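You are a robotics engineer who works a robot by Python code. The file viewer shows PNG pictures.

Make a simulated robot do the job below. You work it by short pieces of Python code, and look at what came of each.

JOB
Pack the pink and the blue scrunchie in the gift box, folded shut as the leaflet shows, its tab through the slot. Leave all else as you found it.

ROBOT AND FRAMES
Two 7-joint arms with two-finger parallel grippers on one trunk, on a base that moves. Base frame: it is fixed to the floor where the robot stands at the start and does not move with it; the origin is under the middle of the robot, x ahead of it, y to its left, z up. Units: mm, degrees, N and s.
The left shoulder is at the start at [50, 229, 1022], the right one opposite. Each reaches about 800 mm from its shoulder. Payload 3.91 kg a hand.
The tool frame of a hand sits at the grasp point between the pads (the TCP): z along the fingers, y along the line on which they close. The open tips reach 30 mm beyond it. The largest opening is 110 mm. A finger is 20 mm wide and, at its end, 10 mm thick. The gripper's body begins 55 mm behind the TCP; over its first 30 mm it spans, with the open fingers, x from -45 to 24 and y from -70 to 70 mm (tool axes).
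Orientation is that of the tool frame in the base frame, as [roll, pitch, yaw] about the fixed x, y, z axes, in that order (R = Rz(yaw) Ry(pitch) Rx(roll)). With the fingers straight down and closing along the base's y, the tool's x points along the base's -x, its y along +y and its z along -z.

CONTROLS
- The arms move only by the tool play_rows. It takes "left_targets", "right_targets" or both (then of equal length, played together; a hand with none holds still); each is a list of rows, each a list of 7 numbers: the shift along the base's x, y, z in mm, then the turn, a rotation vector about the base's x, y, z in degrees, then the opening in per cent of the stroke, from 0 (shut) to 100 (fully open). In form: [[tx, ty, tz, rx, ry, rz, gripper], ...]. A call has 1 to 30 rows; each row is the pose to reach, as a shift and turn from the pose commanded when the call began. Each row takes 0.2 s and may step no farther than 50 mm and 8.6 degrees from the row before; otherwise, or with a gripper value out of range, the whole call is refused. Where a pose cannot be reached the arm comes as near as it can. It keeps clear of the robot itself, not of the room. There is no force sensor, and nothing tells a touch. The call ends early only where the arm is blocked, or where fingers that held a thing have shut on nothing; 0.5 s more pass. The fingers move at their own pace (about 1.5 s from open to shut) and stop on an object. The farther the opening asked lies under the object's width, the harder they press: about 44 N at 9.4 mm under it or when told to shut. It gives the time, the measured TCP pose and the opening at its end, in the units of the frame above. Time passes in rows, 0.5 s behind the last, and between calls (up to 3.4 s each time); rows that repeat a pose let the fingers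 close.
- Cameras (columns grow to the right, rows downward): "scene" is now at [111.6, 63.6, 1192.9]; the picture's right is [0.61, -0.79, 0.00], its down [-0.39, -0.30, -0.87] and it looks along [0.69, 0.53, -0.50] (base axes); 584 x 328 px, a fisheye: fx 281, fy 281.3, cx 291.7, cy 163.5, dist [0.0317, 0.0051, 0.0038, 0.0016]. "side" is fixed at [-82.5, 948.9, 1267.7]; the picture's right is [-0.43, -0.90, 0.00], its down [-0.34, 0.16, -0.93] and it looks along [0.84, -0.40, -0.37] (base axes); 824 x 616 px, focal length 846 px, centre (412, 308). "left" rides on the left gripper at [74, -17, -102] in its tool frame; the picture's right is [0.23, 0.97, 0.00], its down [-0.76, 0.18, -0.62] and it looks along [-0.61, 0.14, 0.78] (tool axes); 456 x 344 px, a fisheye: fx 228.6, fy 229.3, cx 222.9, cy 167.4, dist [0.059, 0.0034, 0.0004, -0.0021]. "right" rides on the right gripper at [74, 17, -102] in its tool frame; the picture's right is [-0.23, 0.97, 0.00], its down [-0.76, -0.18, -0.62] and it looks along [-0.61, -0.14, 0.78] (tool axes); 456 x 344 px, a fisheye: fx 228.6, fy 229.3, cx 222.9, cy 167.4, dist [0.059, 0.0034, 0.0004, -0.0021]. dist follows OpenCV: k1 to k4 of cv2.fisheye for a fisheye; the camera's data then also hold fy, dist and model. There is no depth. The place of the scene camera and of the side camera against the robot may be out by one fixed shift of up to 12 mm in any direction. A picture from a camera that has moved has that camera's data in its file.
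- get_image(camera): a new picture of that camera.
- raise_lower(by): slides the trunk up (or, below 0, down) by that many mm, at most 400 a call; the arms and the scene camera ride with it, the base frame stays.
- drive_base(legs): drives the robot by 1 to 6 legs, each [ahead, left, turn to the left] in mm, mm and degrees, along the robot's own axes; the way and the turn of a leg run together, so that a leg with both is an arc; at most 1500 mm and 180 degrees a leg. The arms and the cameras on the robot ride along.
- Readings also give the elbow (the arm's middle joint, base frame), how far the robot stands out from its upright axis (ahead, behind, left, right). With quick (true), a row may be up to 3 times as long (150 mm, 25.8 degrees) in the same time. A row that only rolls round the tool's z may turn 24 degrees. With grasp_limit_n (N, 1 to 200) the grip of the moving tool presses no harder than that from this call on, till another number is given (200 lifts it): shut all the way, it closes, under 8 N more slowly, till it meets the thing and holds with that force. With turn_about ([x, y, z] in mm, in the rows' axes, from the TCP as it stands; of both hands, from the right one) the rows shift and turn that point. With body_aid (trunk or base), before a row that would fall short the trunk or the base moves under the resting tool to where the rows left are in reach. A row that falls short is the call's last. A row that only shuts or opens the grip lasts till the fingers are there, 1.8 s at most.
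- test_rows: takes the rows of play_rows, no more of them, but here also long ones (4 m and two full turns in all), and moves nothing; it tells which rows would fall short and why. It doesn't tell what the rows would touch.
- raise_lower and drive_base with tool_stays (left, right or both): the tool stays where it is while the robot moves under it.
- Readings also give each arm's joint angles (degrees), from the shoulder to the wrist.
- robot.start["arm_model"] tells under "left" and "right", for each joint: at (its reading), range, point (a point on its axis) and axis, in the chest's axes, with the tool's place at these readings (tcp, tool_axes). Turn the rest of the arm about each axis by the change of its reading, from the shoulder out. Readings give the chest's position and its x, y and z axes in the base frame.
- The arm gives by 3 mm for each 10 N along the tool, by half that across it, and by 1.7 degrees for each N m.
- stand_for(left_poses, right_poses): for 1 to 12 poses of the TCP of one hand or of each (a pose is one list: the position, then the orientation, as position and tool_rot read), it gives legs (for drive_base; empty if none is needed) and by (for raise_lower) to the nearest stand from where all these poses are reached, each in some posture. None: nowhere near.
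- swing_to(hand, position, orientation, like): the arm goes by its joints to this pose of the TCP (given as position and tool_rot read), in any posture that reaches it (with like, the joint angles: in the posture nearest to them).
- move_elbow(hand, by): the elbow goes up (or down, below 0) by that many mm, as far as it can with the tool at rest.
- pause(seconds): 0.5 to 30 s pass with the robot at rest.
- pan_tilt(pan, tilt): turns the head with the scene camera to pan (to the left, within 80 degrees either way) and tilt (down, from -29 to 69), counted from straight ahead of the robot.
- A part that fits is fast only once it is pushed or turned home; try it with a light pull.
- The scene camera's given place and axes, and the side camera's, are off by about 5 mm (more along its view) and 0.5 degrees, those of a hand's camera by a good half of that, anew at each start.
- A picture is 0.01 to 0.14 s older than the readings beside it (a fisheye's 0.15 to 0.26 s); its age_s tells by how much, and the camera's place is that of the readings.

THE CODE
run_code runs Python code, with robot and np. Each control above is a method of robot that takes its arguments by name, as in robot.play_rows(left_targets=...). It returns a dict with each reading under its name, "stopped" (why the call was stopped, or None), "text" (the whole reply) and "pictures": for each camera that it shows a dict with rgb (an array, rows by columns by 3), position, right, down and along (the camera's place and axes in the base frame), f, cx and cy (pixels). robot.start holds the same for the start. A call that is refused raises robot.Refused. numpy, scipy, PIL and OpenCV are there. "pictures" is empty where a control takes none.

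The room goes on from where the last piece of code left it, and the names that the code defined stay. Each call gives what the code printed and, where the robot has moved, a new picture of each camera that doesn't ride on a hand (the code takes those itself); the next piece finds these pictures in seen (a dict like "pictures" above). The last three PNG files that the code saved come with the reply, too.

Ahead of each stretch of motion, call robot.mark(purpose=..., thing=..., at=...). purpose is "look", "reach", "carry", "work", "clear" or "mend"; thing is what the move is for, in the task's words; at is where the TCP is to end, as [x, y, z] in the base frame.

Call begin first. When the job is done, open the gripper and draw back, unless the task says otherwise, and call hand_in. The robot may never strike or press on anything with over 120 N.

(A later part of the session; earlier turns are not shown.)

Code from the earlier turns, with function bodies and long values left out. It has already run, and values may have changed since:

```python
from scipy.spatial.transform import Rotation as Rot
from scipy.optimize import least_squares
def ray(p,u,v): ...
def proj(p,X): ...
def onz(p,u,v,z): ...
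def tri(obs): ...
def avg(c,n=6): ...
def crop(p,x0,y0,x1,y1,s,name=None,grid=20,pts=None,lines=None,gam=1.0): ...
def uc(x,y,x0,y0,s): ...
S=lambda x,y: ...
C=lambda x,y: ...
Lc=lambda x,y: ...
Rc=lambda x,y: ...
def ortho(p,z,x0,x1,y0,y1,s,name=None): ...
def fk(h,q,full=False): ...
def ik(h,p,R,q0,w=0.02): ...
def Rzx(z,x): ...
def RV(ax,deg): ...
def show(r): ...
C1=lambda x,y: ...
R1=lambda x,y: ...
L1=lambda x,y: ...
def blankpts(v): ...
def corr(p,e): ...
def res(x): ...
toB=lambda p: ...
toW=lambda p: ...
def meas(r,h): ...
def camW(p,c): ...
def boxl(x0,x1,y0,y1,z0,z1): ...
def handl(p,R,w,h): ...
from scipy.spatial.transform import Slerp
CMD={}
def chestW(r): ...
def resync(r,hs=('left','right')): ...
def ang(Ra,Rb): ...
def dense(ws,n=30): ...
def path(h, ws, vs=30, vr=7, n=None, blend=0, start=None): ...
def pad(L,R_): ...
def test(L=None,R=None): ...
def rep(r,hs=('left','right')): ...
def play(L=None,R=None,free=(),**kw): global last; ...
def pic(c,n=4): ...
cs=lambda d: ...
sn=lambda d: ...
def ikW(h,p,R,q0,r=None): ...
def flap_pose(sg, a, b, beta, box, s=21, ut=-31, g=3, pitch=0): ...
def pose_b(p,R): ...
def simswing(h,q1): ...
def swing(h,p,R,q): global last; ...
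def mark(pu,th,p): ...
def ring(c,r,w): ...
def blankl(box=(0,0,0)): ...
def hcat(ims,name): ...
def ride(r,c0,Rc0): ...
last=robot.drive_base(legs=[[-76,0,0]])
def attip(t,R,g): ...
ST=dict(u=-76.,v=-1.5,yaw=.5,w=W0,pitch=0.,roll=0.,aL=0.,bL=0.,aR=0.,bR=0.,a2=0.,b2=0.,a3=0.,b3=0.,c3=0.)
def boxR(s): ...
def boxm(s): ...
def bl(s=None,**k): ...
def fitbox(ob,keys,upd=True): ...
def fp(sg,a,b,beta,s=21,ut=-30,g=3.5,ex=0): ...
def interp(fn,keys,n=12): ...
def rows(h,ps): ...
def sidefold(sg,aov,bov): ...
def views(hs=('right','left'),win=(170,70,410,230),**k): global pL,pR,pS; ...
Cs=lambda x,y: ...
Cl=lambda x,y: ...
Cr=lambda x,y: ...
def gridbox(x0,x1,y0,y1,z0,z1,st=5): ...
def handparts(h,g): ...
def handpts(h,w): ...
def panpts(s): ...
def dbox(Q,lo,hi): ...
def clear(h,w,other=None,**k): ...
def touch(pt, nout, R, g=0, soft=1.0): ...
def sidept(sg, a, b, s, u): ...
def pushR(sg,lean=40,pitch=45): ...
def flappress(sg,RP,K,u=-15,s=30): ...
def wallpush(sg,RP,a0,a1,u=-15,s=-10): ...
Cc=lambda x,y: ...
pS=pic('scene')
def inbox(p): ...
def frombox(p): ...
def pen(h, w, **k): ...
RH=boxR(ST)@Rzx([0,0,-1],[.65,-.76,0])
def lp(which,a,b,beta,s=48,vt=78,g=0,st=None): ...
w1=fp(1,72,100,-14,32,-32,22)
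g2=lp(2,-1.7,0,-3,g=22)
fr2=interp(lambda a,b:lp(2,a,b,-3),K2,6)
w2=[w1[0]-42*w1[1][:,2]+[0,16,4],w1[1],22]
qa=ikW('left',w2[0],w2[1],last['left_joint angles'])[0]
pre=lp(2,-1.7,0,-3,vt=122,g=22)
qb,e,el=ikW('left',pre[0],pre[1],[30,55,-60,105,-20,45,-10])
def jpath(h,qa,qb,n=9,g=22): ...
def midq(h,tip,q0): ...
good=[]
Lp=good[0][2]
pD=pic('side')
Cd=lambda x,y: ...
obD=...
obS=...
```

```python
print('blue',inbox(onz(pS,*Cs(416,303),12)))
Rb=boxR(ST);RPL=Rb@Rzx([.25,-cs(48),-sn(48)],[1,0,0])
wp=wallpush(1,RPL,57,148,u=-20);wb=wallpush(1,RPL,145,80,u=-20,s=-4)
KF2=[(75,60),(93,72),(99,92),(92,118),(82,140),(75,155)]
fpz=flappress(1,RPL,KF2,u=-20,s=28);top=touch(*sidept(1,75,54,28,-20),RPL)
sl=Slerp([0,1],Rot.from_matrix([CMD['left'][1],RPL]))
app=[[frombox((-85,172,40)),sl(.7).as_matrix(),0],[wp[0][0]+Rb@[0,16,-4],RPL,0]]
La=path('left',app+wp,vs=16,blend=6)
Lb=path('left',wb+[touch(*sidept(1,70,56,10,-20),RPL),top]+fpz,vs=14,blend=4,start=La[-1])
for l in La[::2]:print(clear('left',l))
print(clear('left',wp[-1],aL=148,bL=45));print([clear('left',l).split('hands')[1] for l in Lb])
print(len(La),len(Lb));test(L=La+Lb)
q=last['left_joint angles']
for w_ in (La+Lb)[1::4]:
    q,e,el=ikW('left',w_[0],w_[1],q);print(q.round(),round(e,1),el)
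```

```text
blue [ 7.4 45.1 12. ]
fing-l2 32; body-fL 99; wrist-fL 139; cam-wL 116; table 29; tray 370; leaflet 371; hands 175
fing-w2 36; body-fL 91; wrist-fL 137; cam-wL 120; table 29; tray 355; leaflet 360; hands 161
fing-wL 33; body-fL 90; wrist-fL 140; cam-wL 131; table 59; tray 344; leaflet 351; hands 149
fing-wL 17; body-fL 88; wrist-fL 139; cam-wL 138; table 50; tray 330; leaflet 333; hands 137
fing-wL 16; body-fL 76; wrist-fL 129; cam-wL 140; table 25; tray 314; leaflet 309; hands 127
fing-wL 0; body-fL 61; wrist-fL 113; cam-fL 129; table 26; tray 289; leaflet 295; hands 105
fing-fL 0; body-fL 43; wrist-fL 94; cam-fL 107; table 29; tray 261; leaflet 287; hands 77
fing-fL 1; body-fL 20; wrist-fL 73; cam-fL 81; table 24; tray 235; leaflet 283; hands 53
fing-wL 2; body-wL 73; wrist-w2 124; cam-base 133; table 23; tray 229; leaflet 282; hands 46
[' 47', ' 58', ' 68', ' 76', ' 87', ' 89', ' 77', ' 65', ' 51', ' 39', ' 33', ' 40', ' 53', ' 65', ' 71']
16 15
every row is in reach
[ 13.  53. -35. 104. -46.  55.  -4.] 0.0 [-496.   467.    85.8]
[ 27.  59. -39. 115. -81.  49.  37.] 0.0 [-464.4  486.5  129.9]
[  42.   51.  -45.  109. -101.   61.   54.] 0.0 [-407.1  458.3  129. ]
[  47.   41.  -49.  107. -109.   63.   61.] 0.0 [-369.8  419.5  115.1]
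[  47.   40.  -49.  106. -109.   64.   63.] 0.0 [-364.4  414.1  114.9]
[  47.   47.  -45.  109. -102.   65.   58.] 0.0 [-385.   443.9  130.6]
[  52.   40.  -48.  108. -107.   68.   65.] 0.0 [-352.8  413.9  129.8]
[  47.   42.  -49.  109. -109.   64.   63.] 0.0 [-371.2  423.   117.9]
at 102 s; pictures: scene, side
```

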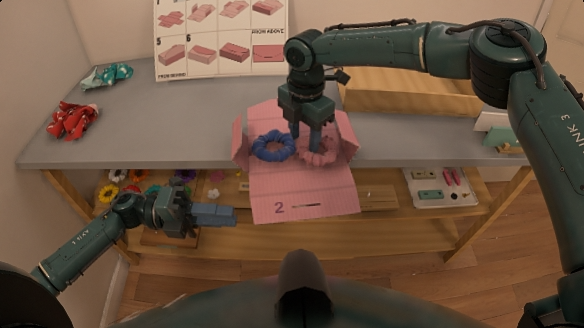

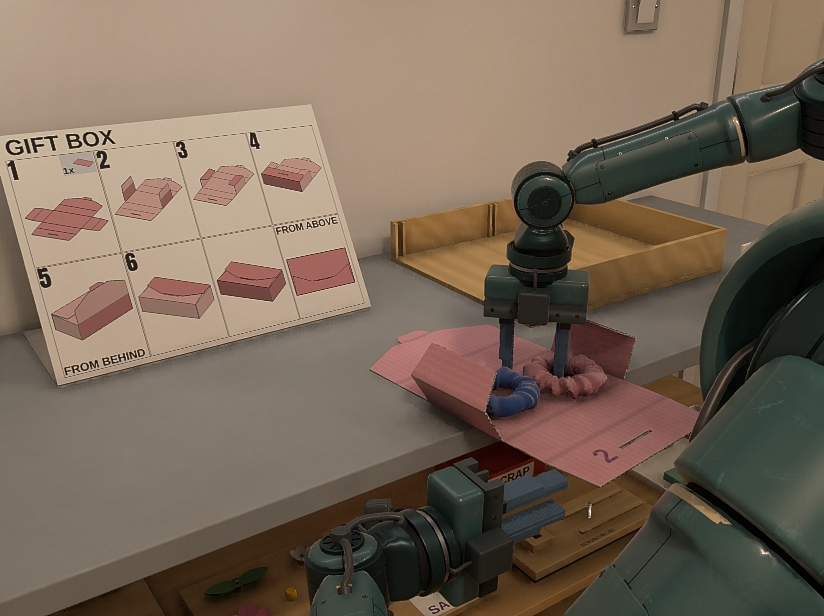

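```python
wp=wallpush(1,RPL,57,148,u=-2);wb=wallpush(1,RPL,145,80,u=-2,s=-4)
fpz=flappress(1,RPL,KF2,u=-2,s=28);top=touch(*sidept(1,75,54,28,-2),RPL)
app=[[frombox((-80,172,42)),sl(.7).as_matrix(),0],[wp[0][0]+Rb@[0,16,-4],RPL,0]]
La=path('left',app+wp,vs=16,blend=6)
mark('mend','gift box, left side wall',La[-1][0])
play(L=La)
a=crop(pic('side'),350,290,720,510,2,lines=bl(aL=148,bL=45))
Lb=path('left',wb+[touch(*sidept(1,70,56,10,-2),RPL),top]+fpz,vs=14,blend=4)
mark('work','gift box, left side flap',Lb[-1][0])
play(L=Lb)
views(aL=75,bL=155)
hcat([a,crop(pic('side'),350,290,720,510,2,lines=bl(aL=75,bL=155))],'c.png')
```

```text
left at [-84.5  75.7  52.2] err [-0.3  1.1 -0.7] rot err [-0.1  0.1  0.4] w 0.0 q [  54.   39.  -58.  101. -107.   59.   63.]
  right at [-59.4 -22.3  31.2] err [ 2.3 -0.5  4.7] rot err [-0.2 -0.2 -0.2] w 47.2 q [ 100.    5. -118.   64.  111.  -70.  -80.]
  t 105.3 chest [111.1, 390.2, 1093.8] stopped None
  left at [-94.5 100.7  60.8] err [3.  0.2 3. ] rot err [-0.2 -0.3  0.5] w 0.0 q [  53.   44.  -56.  105. -104.   59.   62.]
  right at [-61.1 -22.7  29.8] err [ 0.6 -0.9  3.3] rot err [-0.1 -0.1  0. ] w 47.2 q [ 100.    5. -118.   64.  111.  -70.  -80.]
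  t 108.7 chest [111.0, 390.0, 1093.9] stopped None
at 109 s; pictures: scene, side, a.png, b.png, c.png
```

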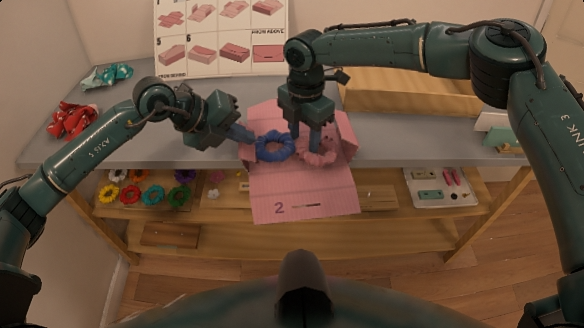

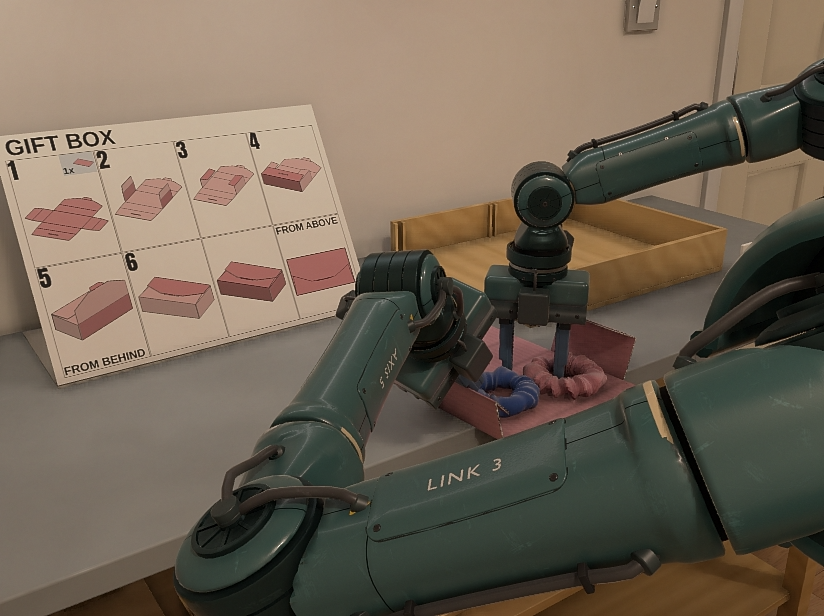

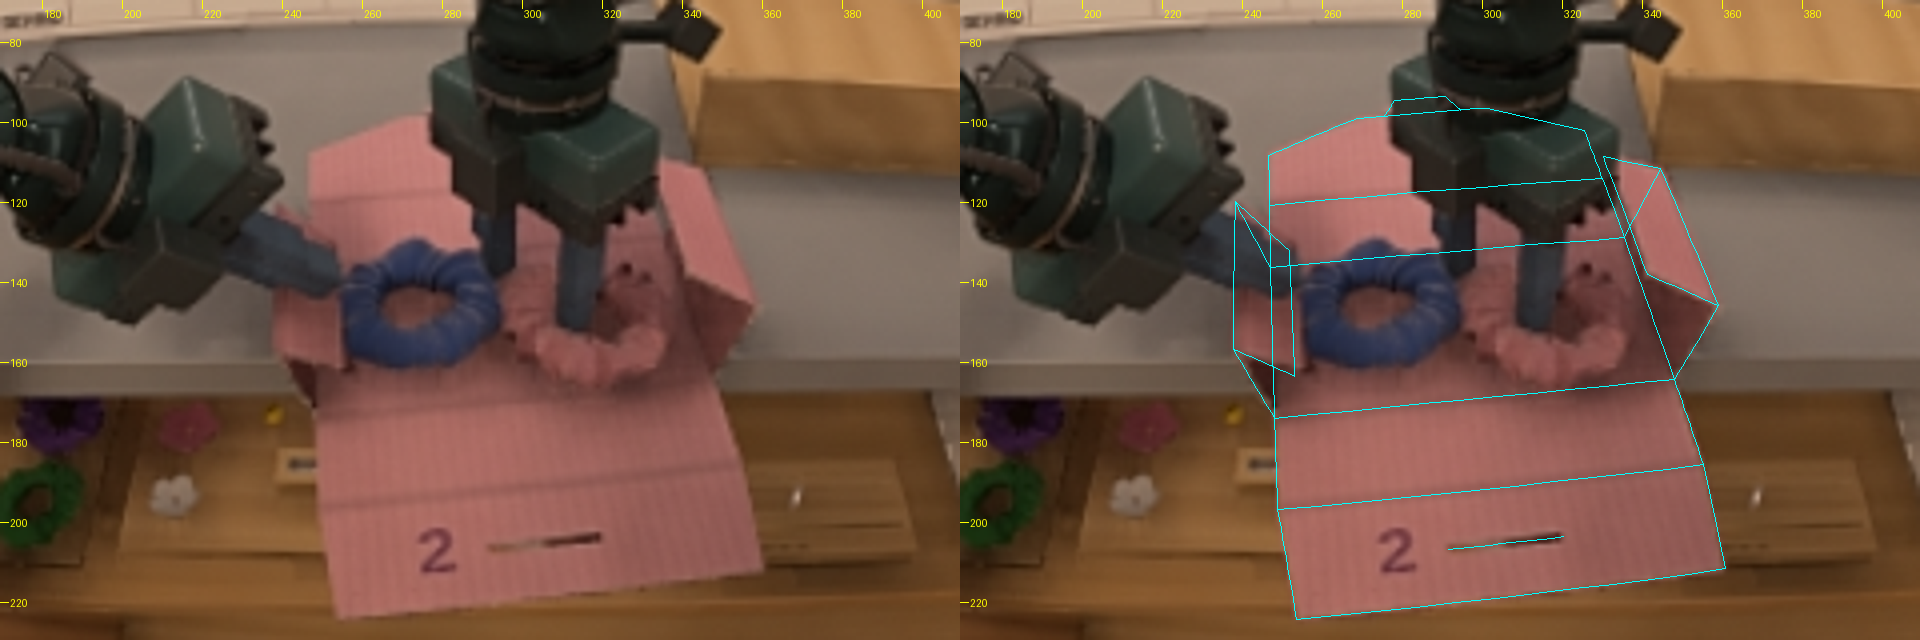

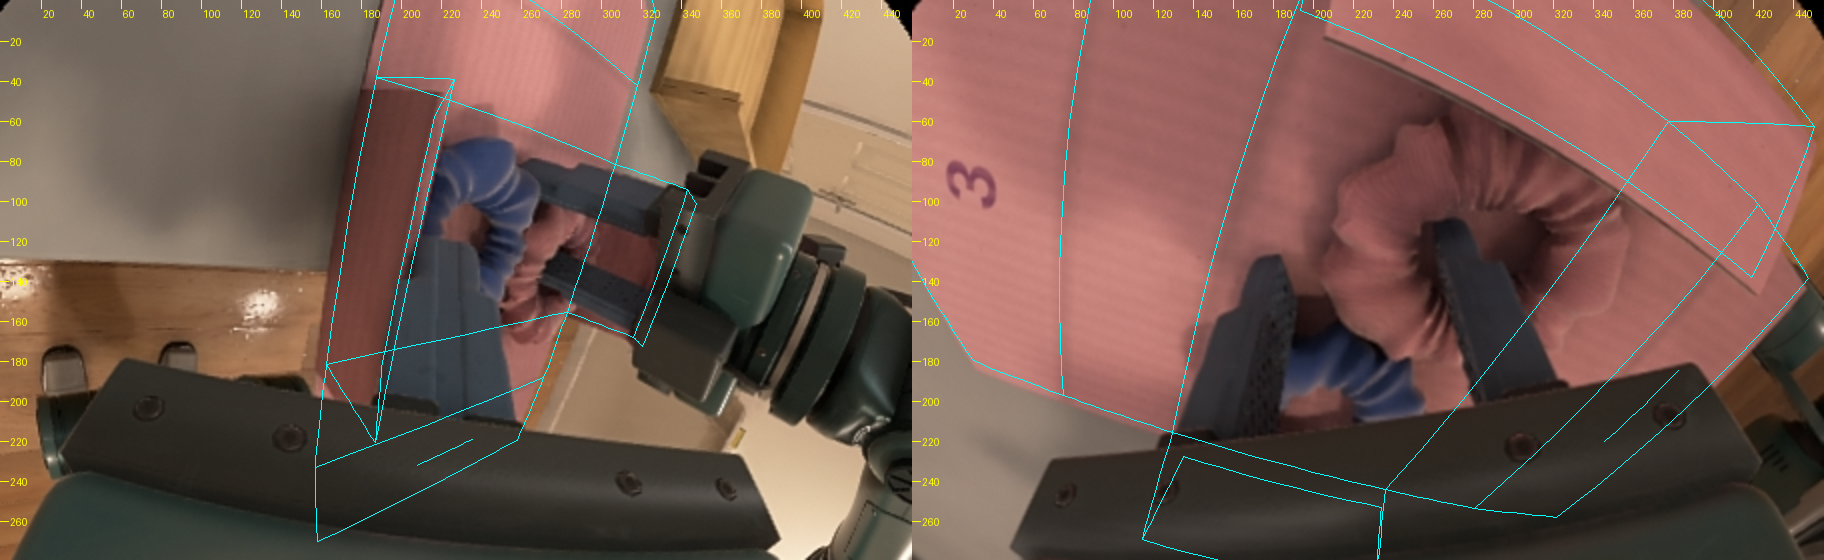

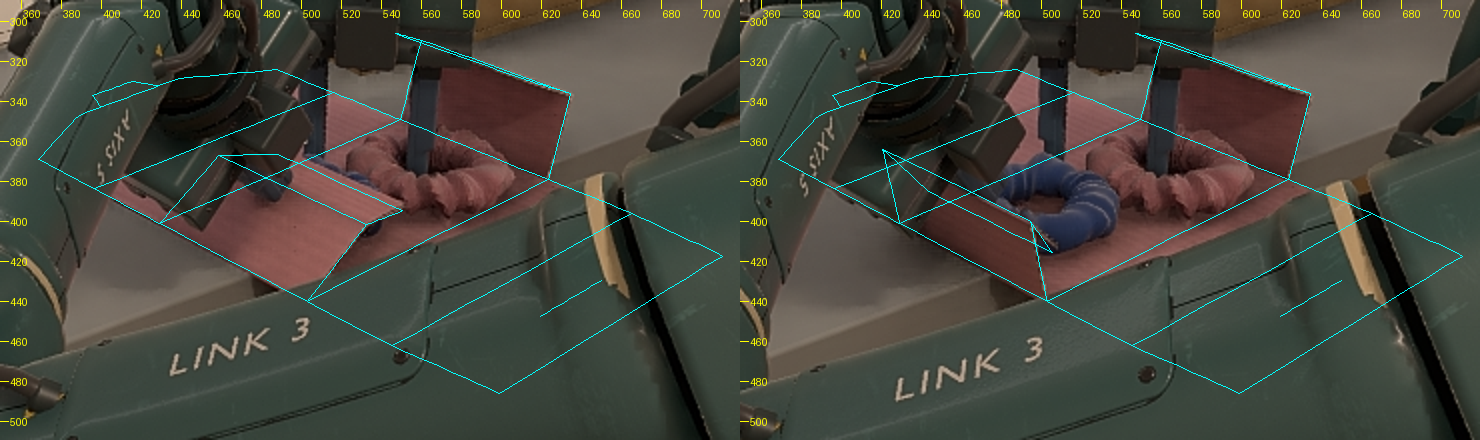

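```python
ST.update(aL=75,bL=78)
back=flappress(1,RPL,[(75,155),(82,140),(88,118),(85,95),(75,72)],u=-2,s=28)
BE=-3
g2=lp(2,0,0,BE,g=22);pre=lp(2,0,0,BE,vt=112,g=22)
sl=Slerp([0,1],Rot.from_matrix([RPL,pre[1]]))
Lp=path('left',back+[attip(frombox((-75,118,68)),sl(.3).as_matrix(),10),attip(frombox((-152,116,8)),sl(.95).as_matrix(),22),lp(2,0,0,BE,vt=106,g=22)],vs=18,blend=6)
K2=[(0,0),(1,40),(3,90),(4,130),(4,158)]
fr2=interp(lambda a,b:lp(2,a,b,BE),K2,6)
for l in Lp[4::2]:print(clear('left',l))
for a,b in K2: print(a,b,clear('left',lp(2,a,b,BE),a2=a,b2=b))
t=robot.test_rows(left_targets=rows('left',Lp+[g2]+fr2[3::4]))['text'];print(t)
if 'every row' in t:
    mark('reach','gift box, front flap',g2[0])
    play(L=Lp,free=['left'])
    views()
    pD=pic('side');crop(pD,350,290,720,510,4,'c.png',lines=bl())
```

```text
fing-fL 5; body-fL 79; wrist-fL 129; cam-fL 137; table 64; tray 260; leaflet 288; hands 58
fing-fL 7; body-fL 90; wrist-fL 142; cam-fL 140; table 67; tray 287; leaflet 317; hands 80
fing-fL 19; body-fL 98; wrist-fL 149; cam-fL 141; table 79; tray 314; leaflet 344; hands 106
fing-l2 33; body-fL 92; wrist-fL 140; cam-fL 126; table 70; tray 330; leaflet 360; hands 125
fing-l2 19; body-fL 98; wrist-fL 141; cam-wL 121; table 43; tray 348; leaflet 376; hands 146
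fing-l2 15; body-l2 95; wrist-w2 144; cam-wL 122; table 48; tray 364; leaflet 390; hands 166
0 0 fing-l2 0; body-l2 62; wrist-w2 111; cam-wL 91; table 46; tray 345; leaflet 388; hands 158
1 40 fing-l2 0; body-wL 57; wrist-w2 111; cam-w2 98; table 71; tray 333; leaflet 413; hands 135
3 90 fing-l2 0; body-fL 48; wrist-fL 101; cam-w2 103; table 49; tray 308; leaflet 384; hands 101
4 130 fing-l2 0; body-wL 50; wrist-fL 101; cam-w2 103; table 19; tray 284; leaflet 358; hands 92
4 158 fing-l2 0; body-wL 49; wrist-wL 100; cam-l2 103; table 21; tray 277; leaflet 360; hands 95
every row is in reach
  left at [-245.3  108.5   -1.4] err [ 2.   0.2 -2.2] rot err [-0.  -0.  -0.1] w 20.5 q [  5.  47. -32. 104. -42.  54. -10.]
  right at [-61.  -22.6  29.8] err [ 0.6 -0.8  3.3] rot err [-0.1 -0.1 -0.1] w 47.2 q [ 100.    5. -118.   64.  111.  -70.  -80.]
  t 112.4 chest [111.1, 390.0, 1093.3] stopped None
at 112 s; pictures: scene, side, a.png, b.png, c.png
```

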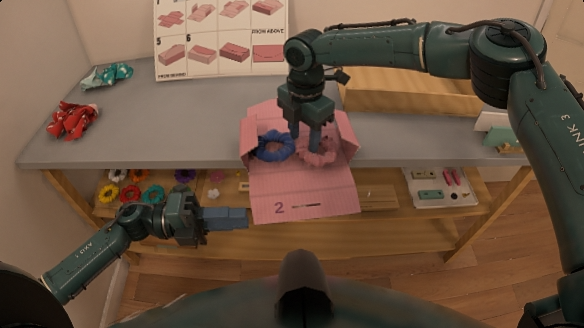

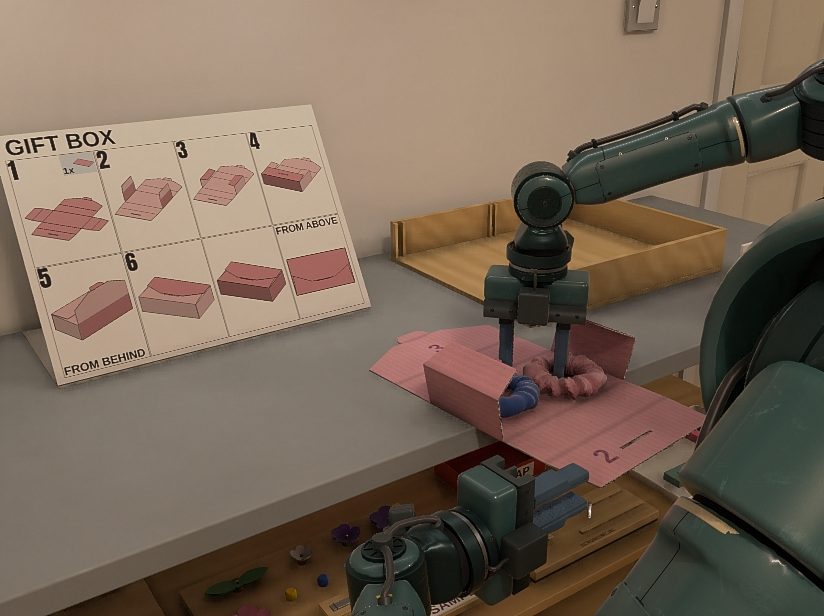

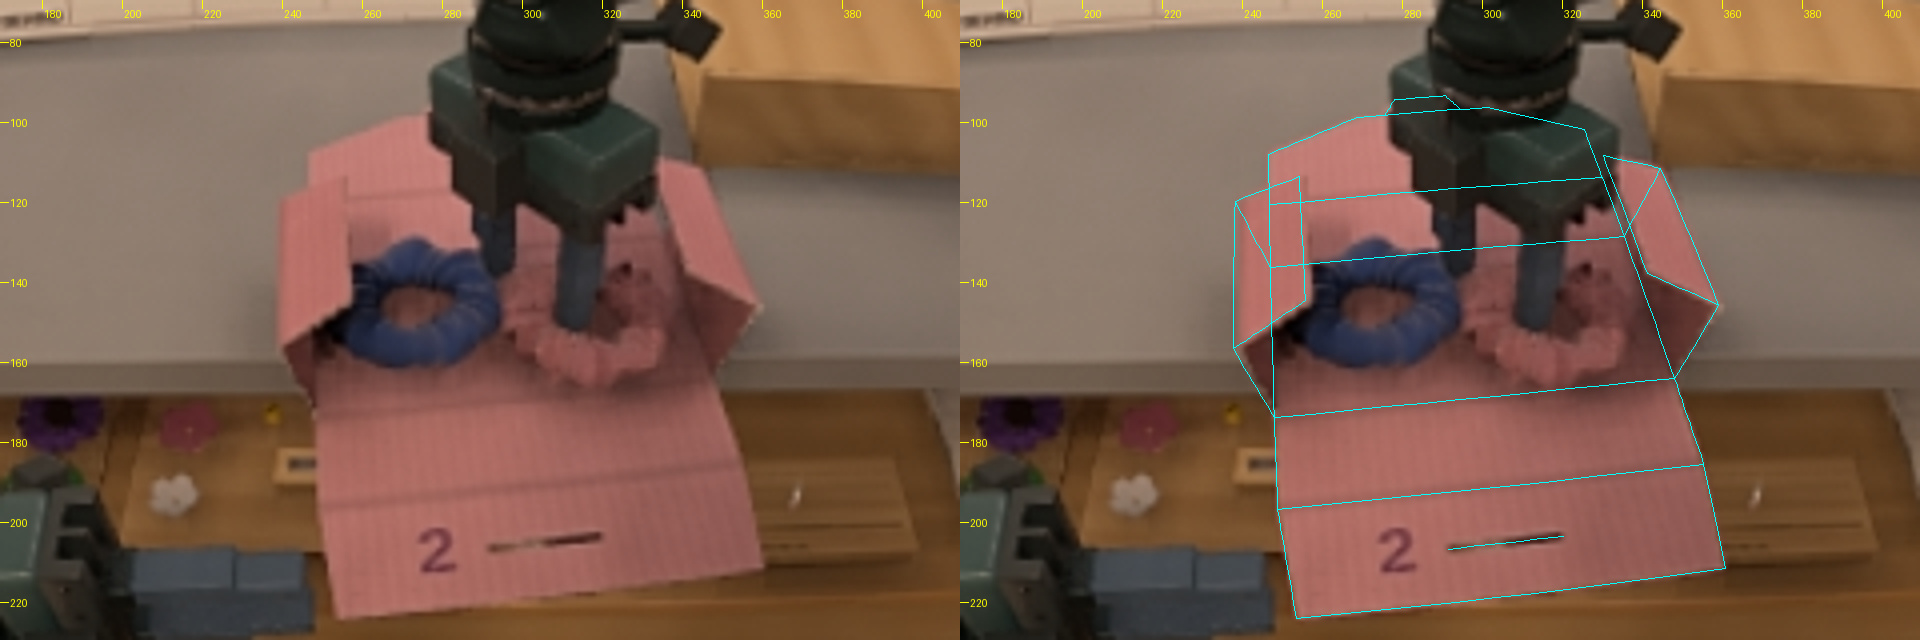

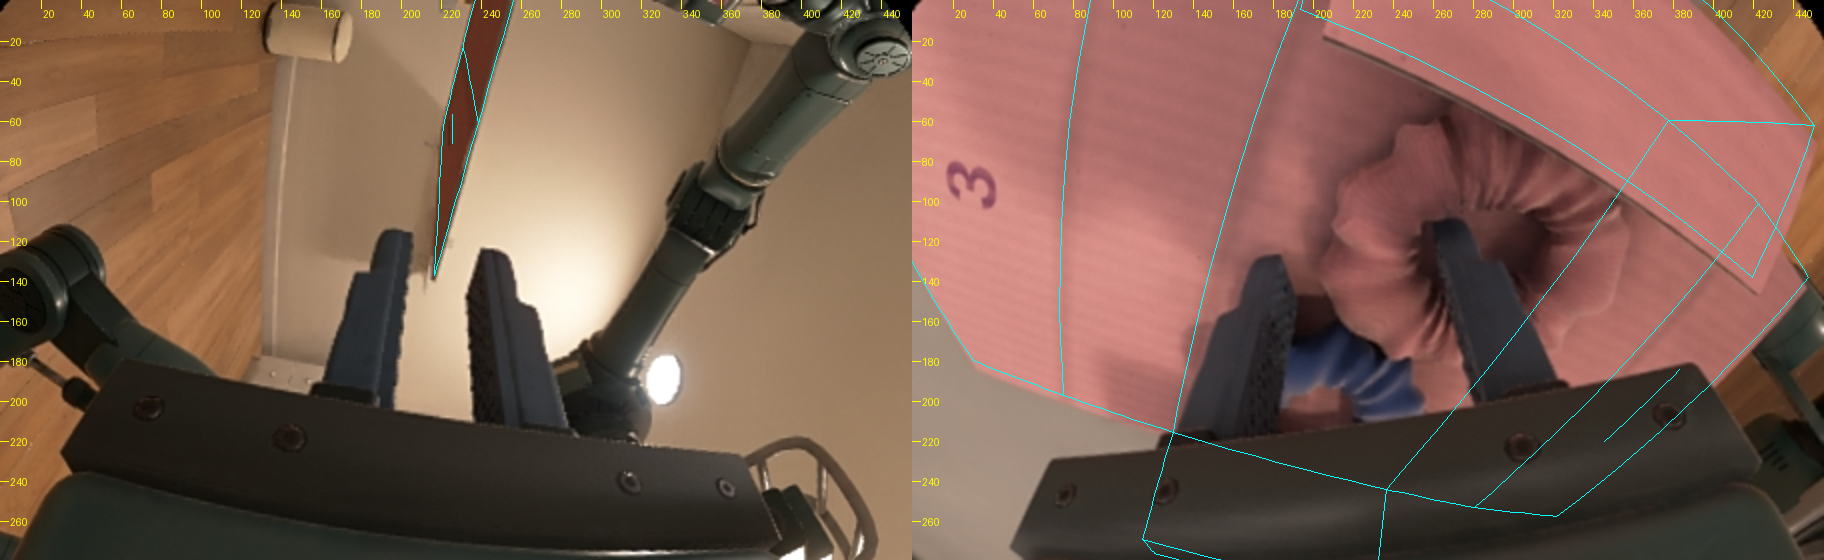

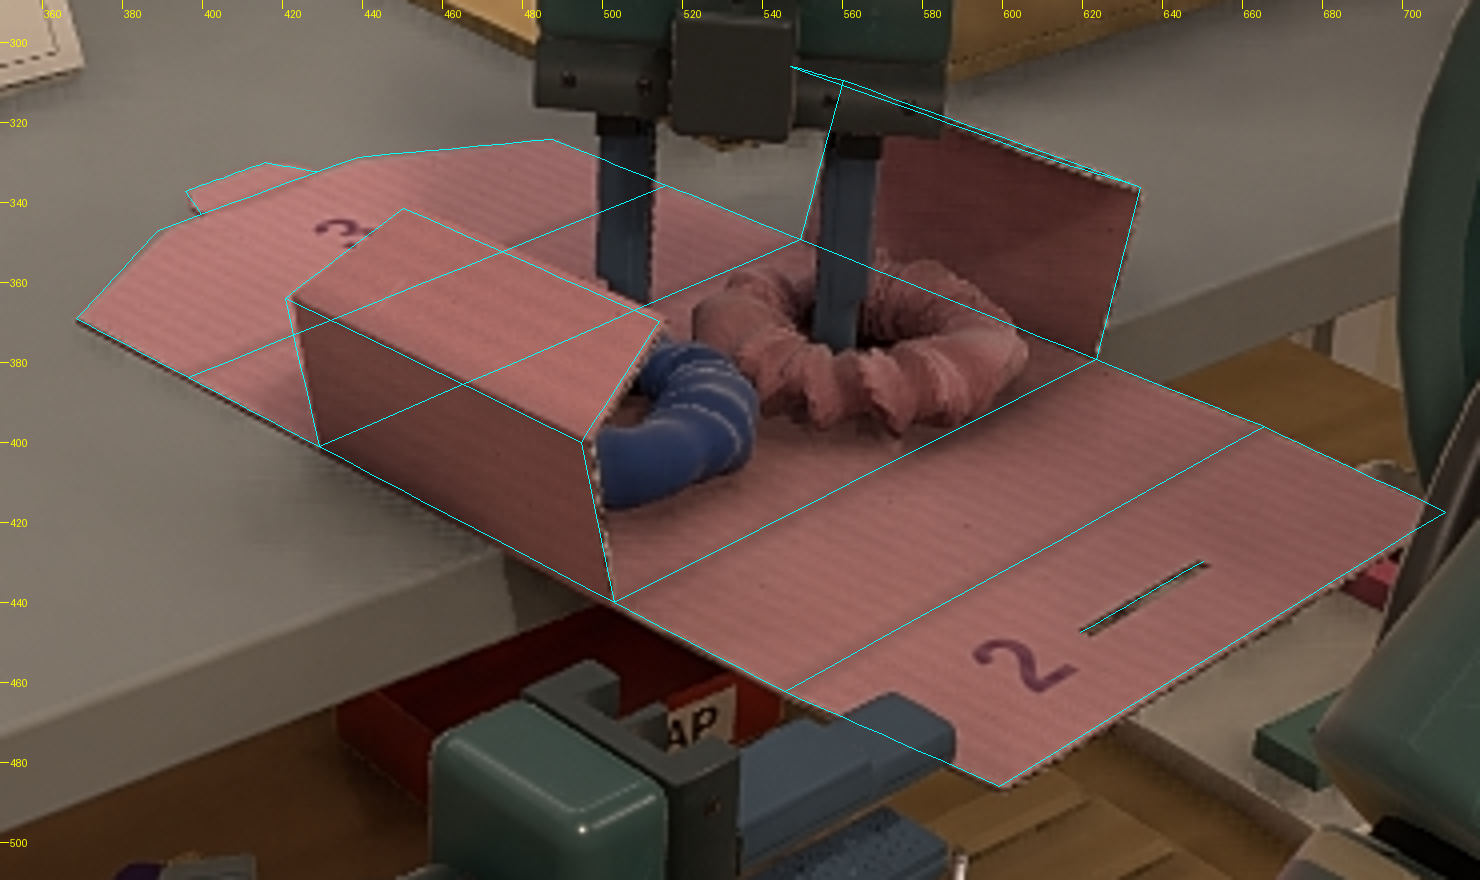

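```python
K2=[(0,0),(1,40),(3,90),(4,130),(4,160)]
fr2=interp(lambda a,b:lp(2,a,b,BE),K2,8)
Lp=path('left',[g2],vs=14)
play(L=Lp+[[g2[0],g2[1],0]],free=['left'])
mark('work','gift box, front flap',fr2[-1][0])
play(L=path('left',fr2,vs=14,vr=7.5))
views(a2=4,b2=160)
pD=pic('side');crop(pD,350,290,720,510,4,'c.png',lines=bl(a2=4,b2=160))
```

```text
left at [-243.3   79.6   -1.2] err [ 0.4 -0.9 -2. ] rot err [ 0.1  0.  -0.1] w 0.9 q [  8.  44. -36. 105. -46.  50.  -7.]
  right at [-61.  -22.5  29.8] err [ 0.7 -0.7  3.3] rot err [-0.1 -0.1 -0.1] w 47.2 q [ 100.    5. -118.   64.  112.  -70.  -80.]
  t 114.2 chest [111.2, 390.0, 1093.3] stopped None
  left at [-153.    92.8   18.8] err [0.2 0.1 1.3] rot err [-0.1  0.2 -0.6] w 0.8 q [ 43.  51. -74.  92.  -6.  42. 134.]
  right at [-58.6 -22.2  30.2] err [ 3.1 -0.4  3.7] rot err [-0.  -0.3 -0.3] w 46.9 q [ 100.    5. -118.   64.  111.  -70.  -80.]
  t 119.2 chest [111.1, 390.0, 1093.3] stopped None
at 119 s; pictures: scene, side, a.png, b.png, c.png
```

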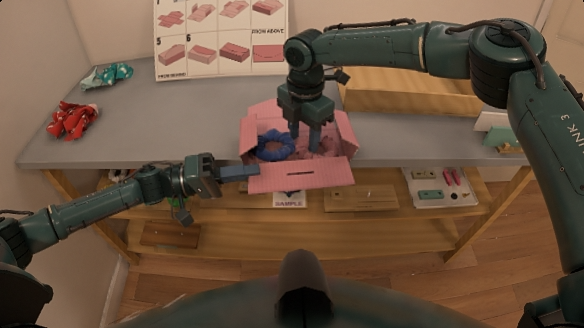

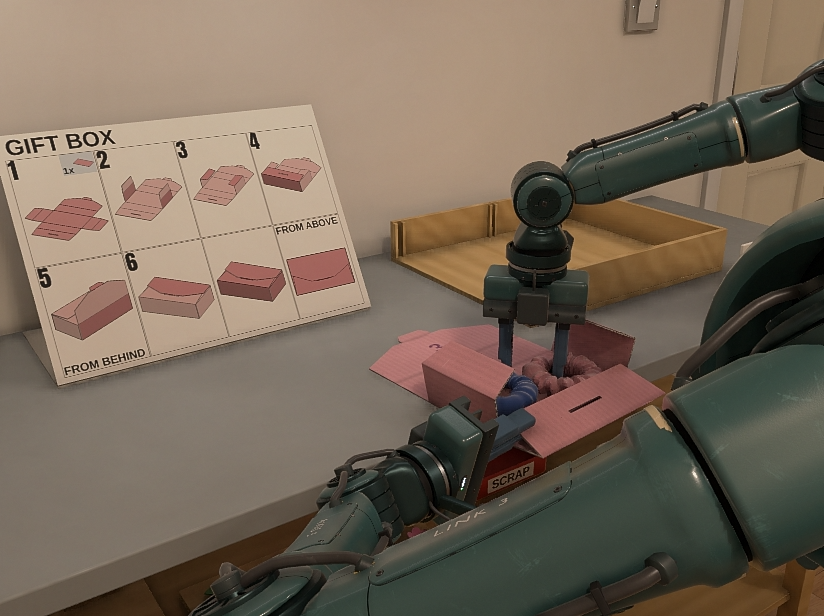

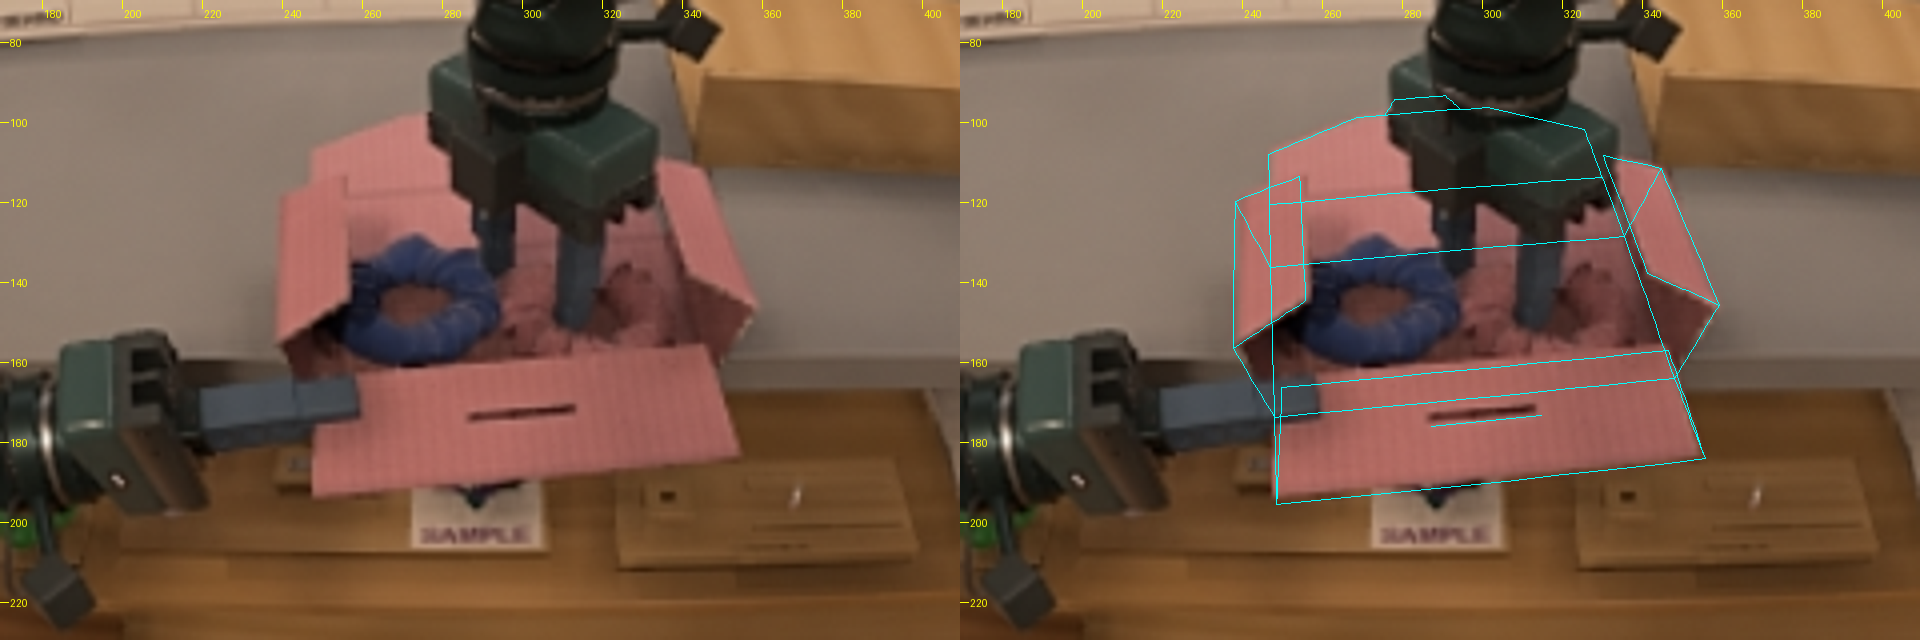

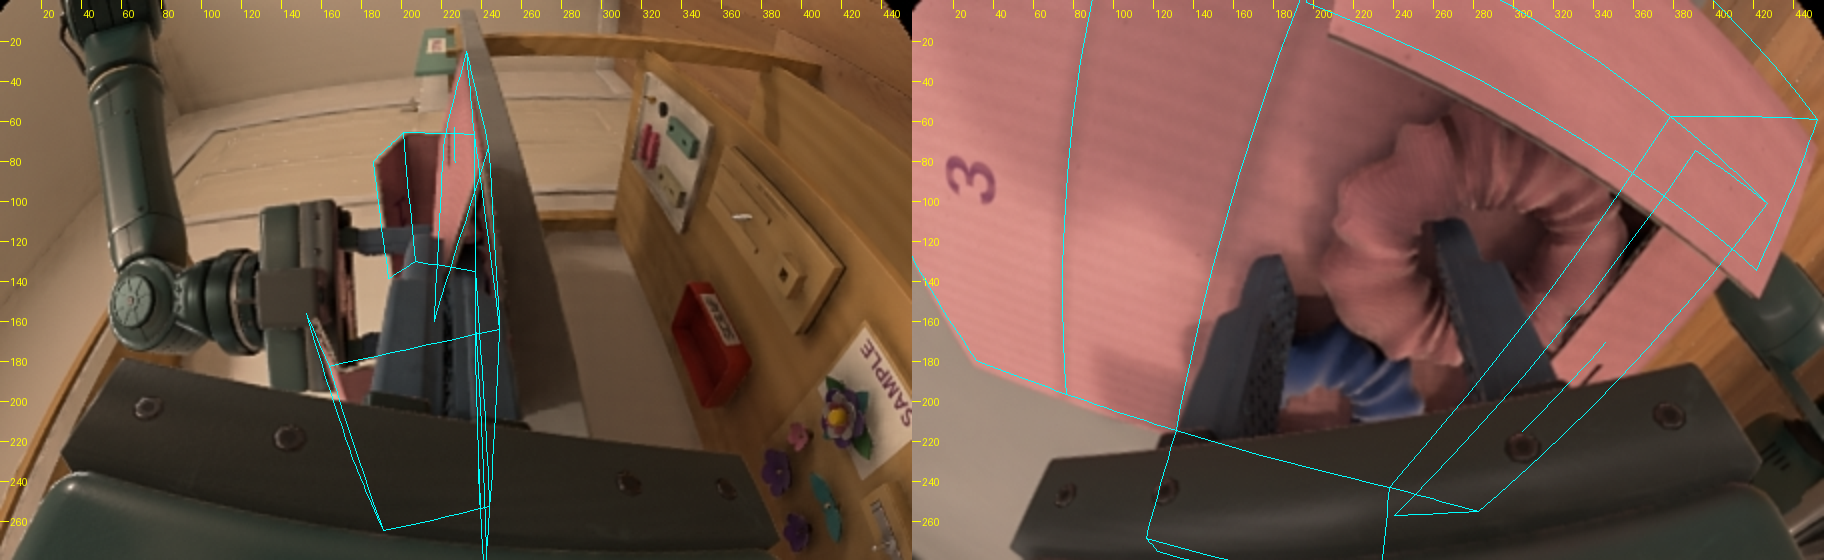

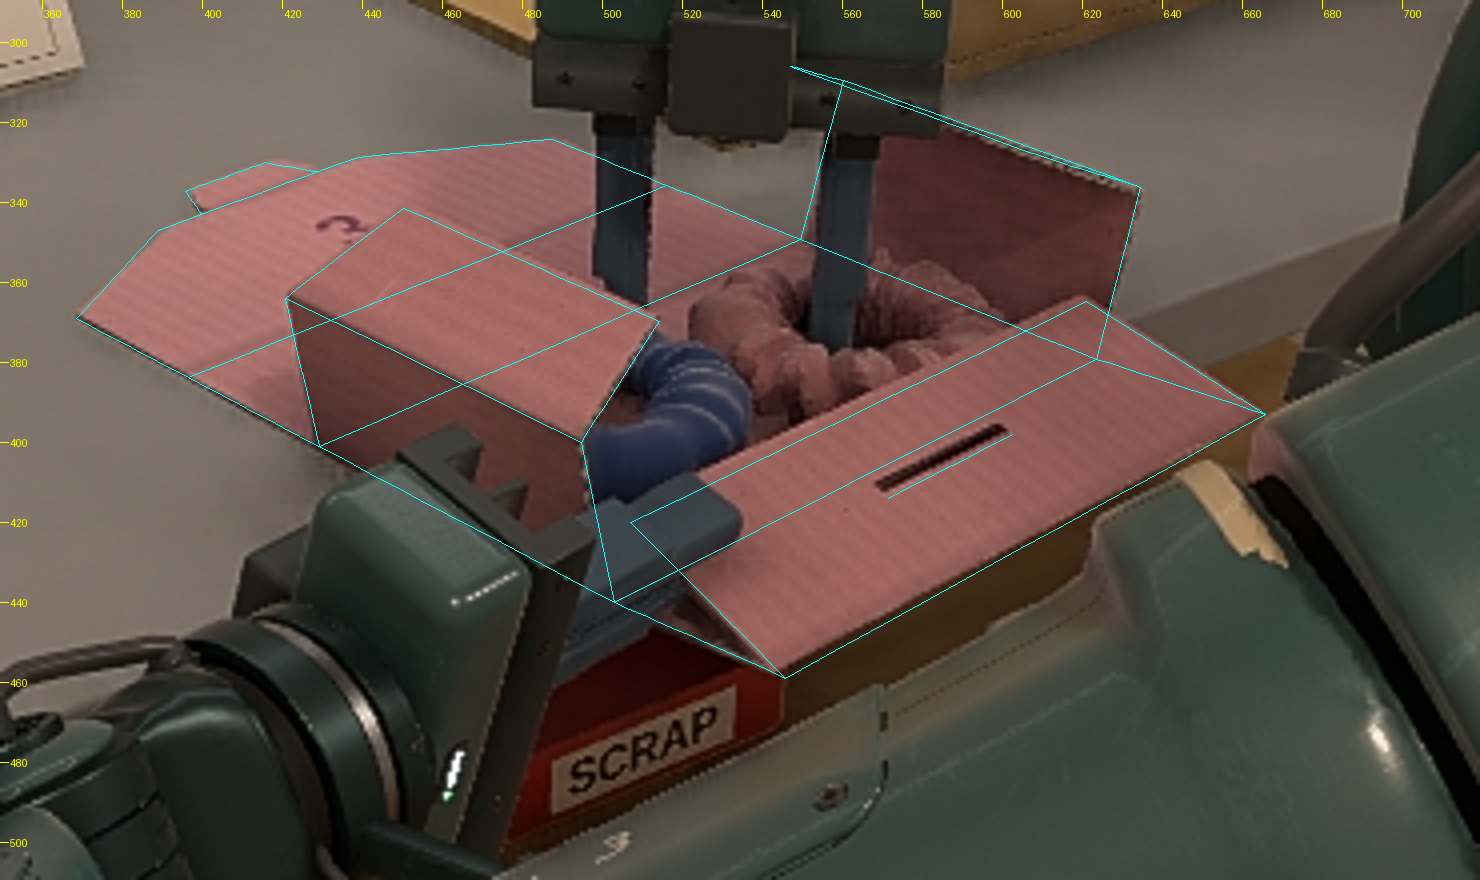

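```python
un=interp(lambda a,b:lp(2,a,b,BE),[(4,160),(3,120),(1.5,80)],8)
L1p=path('left',un,vs=14,vr=7.5)
S0=dict(ST)
def st_at(t):
    s=dict(S0);e=t;s.update(yaw=S0['yaw']+(90-S0['yaw'])*t,u=S0['u']+(-27-S0['u'])*e,v=S0['v']+(25-S0['v'])*e,a2=1.5,b2=80);return s
rot=[lp(2,1.5,80,BE,st=st_at(t)) for t in np.linspace(0,1,25)[1:]]
L2p=path('left',rot,vs=18,vr=6,start=L1p[-1])
RT=Rzx([.56,.17,-.81],[0,-1,0])
Rw=attip((-45,-45,150),RT,0)
Rp=path('right',[[CMD['right'][0]+[0,0,95],RH,46],Rw],vs=26,vr=7,blend=10)
print(len(L1p),len(L2p),len(Rp))
for t in np.linspace(0,1,7):
    s=st_at(t);l=lp(2,1.5,80,BE,st=s);Q=np.vstack(list(panpts(s).values()))
    print(round(t,2),clear('left',l,other=Rw,**s),'| box-tray',round(dbox(Q,(65,-500,0),(400,-126,63))))
print(robot.test_rows(left_targets=rows('left',L1p[1::2]+L2p))['text']);test(R=Rp)
q=last['left_joint angles']
for w_ in (L1p+L2p)[1::2]:
    q,e,el=ikW('left',w_[0],w_[1],q);print(q.round(),round(e,1),el)
```

```text
13 16 13
Traceback (most recent call last):
  File "code53", line 15, in <module>
    print(round(t,2),clear('left',l,other=Rw,**s),'| box-tray',round(dbox(Q,(65,-500,0),(400,-126,63))))
                     ~~~~~^^^^^^^^^^^^^^^^^^^^^^^
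TypeError: clear() got multiple values for argument 'w'
at 119 s; pictures: none, as the robot has not moved
```

```python
now=lambda s:{k:v for k,v in s.items() if k!='w'}
for t in np.linspace(0,1,7):
    s=st_at(t);l=lp(2,1.5,80,BE,st=s);Q=np.vstack(list(panpts(s).values()))
    print(round(t,2),clear('left',l,other=Rw,**now(s)),'| box-tray',round(dbox(Q,(65,-500,0),(400,-126,63))))
print(robot.test_rows(left_targets=rows('left',L1p[1::2]+L2p))['text']);test(R=Rp)
q=last['left_joint angles']
for w_ in (L1p+L2p)[1::2]:
    q,e,el=ikW('left',w_[0],w_[1],q);print(q.round(),round(e,1),el)
sE=st_at(1)
nxt=[lp(2,1.5,80,BE,vt=125,st=sE),lp(3,0,0,0,s=52,vt=125,st=sE)]+[lp(3,2,b,0,s=52,st=sE) for b in(0,40,80,120,160)]
print(robot.test_rows(left_targets=rows('left',L1p[3::3]+L2p+nxt))['text'])
```

```text
0.0 fing-l2 0; body-fL 48; wrist-fL 103; cam-w2 103; table 58; tray 313; leaflet 391; hands 164 | box-tray 36
0.17 fing-l2 0; body-wL 48; wrist-wL 103; cam-w2 103; table 81; tray 303; leaflet 417; hands 153 | box-tray 52
0.33 fing-l2 0; body-wL 48; wrist-wL 103; cam-l2 103; table 100; tray 287; leaflet 433; hands 141 | box-tray 61
0.5 fing-l2 0; body-fL 48; wrist-fL 103; cam-w2 103; table 90; tray 266; leaflet 423; hands 132 | box-tray 59
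0.67 fing-l2 0; body-fL 48; wrist-fL 103; cam-w2 103; table 74; tray 240; leaflet 407; hands 125 | box-tray 48
0.83 fing-l2 0; body-wL 48; wrist-wL 103; cam-w2 103; table 55; tray 209; leaflet 386; hands 119 | box-tray 31
1.0 fing-l2 0; body-wL 48; wrist-wL 103; cam-w2 103; table 39; tray 171; leaflet 359; hands 102 | box-tray 31
every row is in reach
every row is in reach
[ 41.  51. -71.  94.  -8.  42. 126.] 0.0 [-412.3  456.   119.6]
[ 39.  52. -67.  96. -11.  41. 115.] 0.0 [-419.5  458.   116. ]
[ 36.  52. -63.  98. -14.  41. 103.] 0.0 [-427.5  459.7  111.8]
[ 33.  52. -60. 100. -17.  41.  92.] 0.0 [-436.2  460.9  107.1]
[ 30.  52. -56. 103. -20.  41.  80.] 0.0 [-445.4  461.5  101.6]
[ 26.  52. -53. 104. -23.  42.  68.] 0.0 [-454.8  461.3   95.6]
[ 24.  52. -52. 107. -24.  38.  65.] 0.0 [-462.6  461.6   91.8]
[ 17.  50. -49. 115. -25.  21.  61.] 0.0 [-483.3  455.2   75. ]
[ 11.  45. -49. 121. -29.   4.  57.] 0.0 [-498.8  432.6   46.9]
[  7.  35. -49. 123. -34. -11.  53.] 0.0 [-512.2  391.2   12.4]
[  3.  22. -50. 121. -43. -22.  49.] 0.0 [-528.8  330.2  -19.6]
[ -0.   9. -49. 115. -56. -30.  49.] 0.0 [-544.1  258.8  -36.9]
[  0.  -3. -50. 106. -72. -38.  55.] 0.0 [-540.1  196.8  -37.2]
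[  4. -12. -51.  94. -83. -48.  62.] 0.0 [-518.2  146.9  -26.5]
every row is in reach
at 119 s; pictures: scene, side
```

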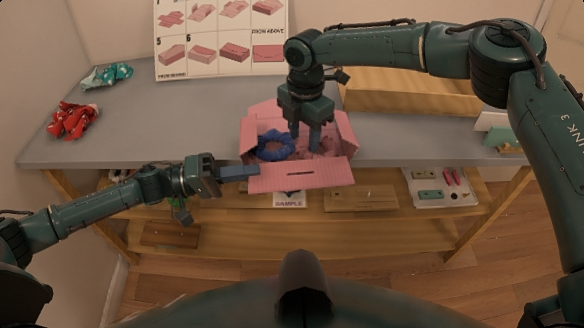

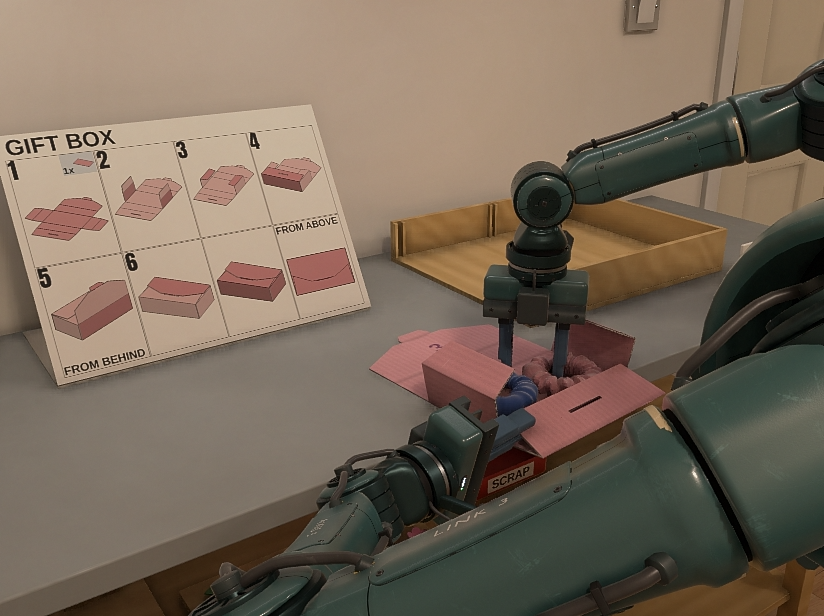

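```python
un=interp(lambda a,b:lp(2,a,b,BE),[(4,160),(4,120),(4,80)],8)
L1p=path('left',un,vs=14,vr=7.5)
rot=[lp(2,4-2.5*max(0,t-.7)/.3,80,BE,st=st_at(t)) for t in np.linspace(0,1,25)[1:]]
L2p=path('left',rot,vs=16,vr=5.5,start=L1p[-1])
Rp=[CMD['right']]*9+path('right',[[CMD['right'][0]+[0,0,95],RH,46],Rw],vs=24,vr=7,blend=10)
mark('carry','gift box',L2p[-1][0])
play(L1p,Rp[:len(L1p)])
play(L2p,Rp[len(L1p):],free=['right'])
ST.update(st_at(1))
views(win=(130,50,370,210))
pD=pic('side');crop(pD,250,270,620,490,4,'c.png',lines=bl())
```

```text
left at [-200.2   85.8   51.5] err [ 2.1 -0.3  0.6] rot err [0.  0.3 0.1] w 0.8 q [ 26.  52. -52. 105. -24.  42.  69.]
  right at [-61.6 -19.9  84.5] err [0.1 1.9 1.4] rot err [ 0.   0.1 -0.1] w 46.9 q [ 104.    6. -114.   65.  113.  -76.  -80.]
  t 122.2 chest [111.7, 390.1, 1094.1] stopped None
  left at [-134.2  -92.6   47.7] err [ 0.8  0.3 -0.5] rot err [-0.   0.  -0.4] w 0.8 q [ 20.  -5. -65.  91. -71. -67.  68.]
  right at [-61.  -51.2 173.7] err [ 0.8 -1.1 -0.6] rot err [ 0.3 -0.   0.3] w 0.2 q [ 126.   21. -125.  102.   85.  -46.   -9.]
  t 126.7 chest [111.7, 390.1, 1093.6] stopped None
at 127 s; pictures: scene, side, a.png, b.png, c.png
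```

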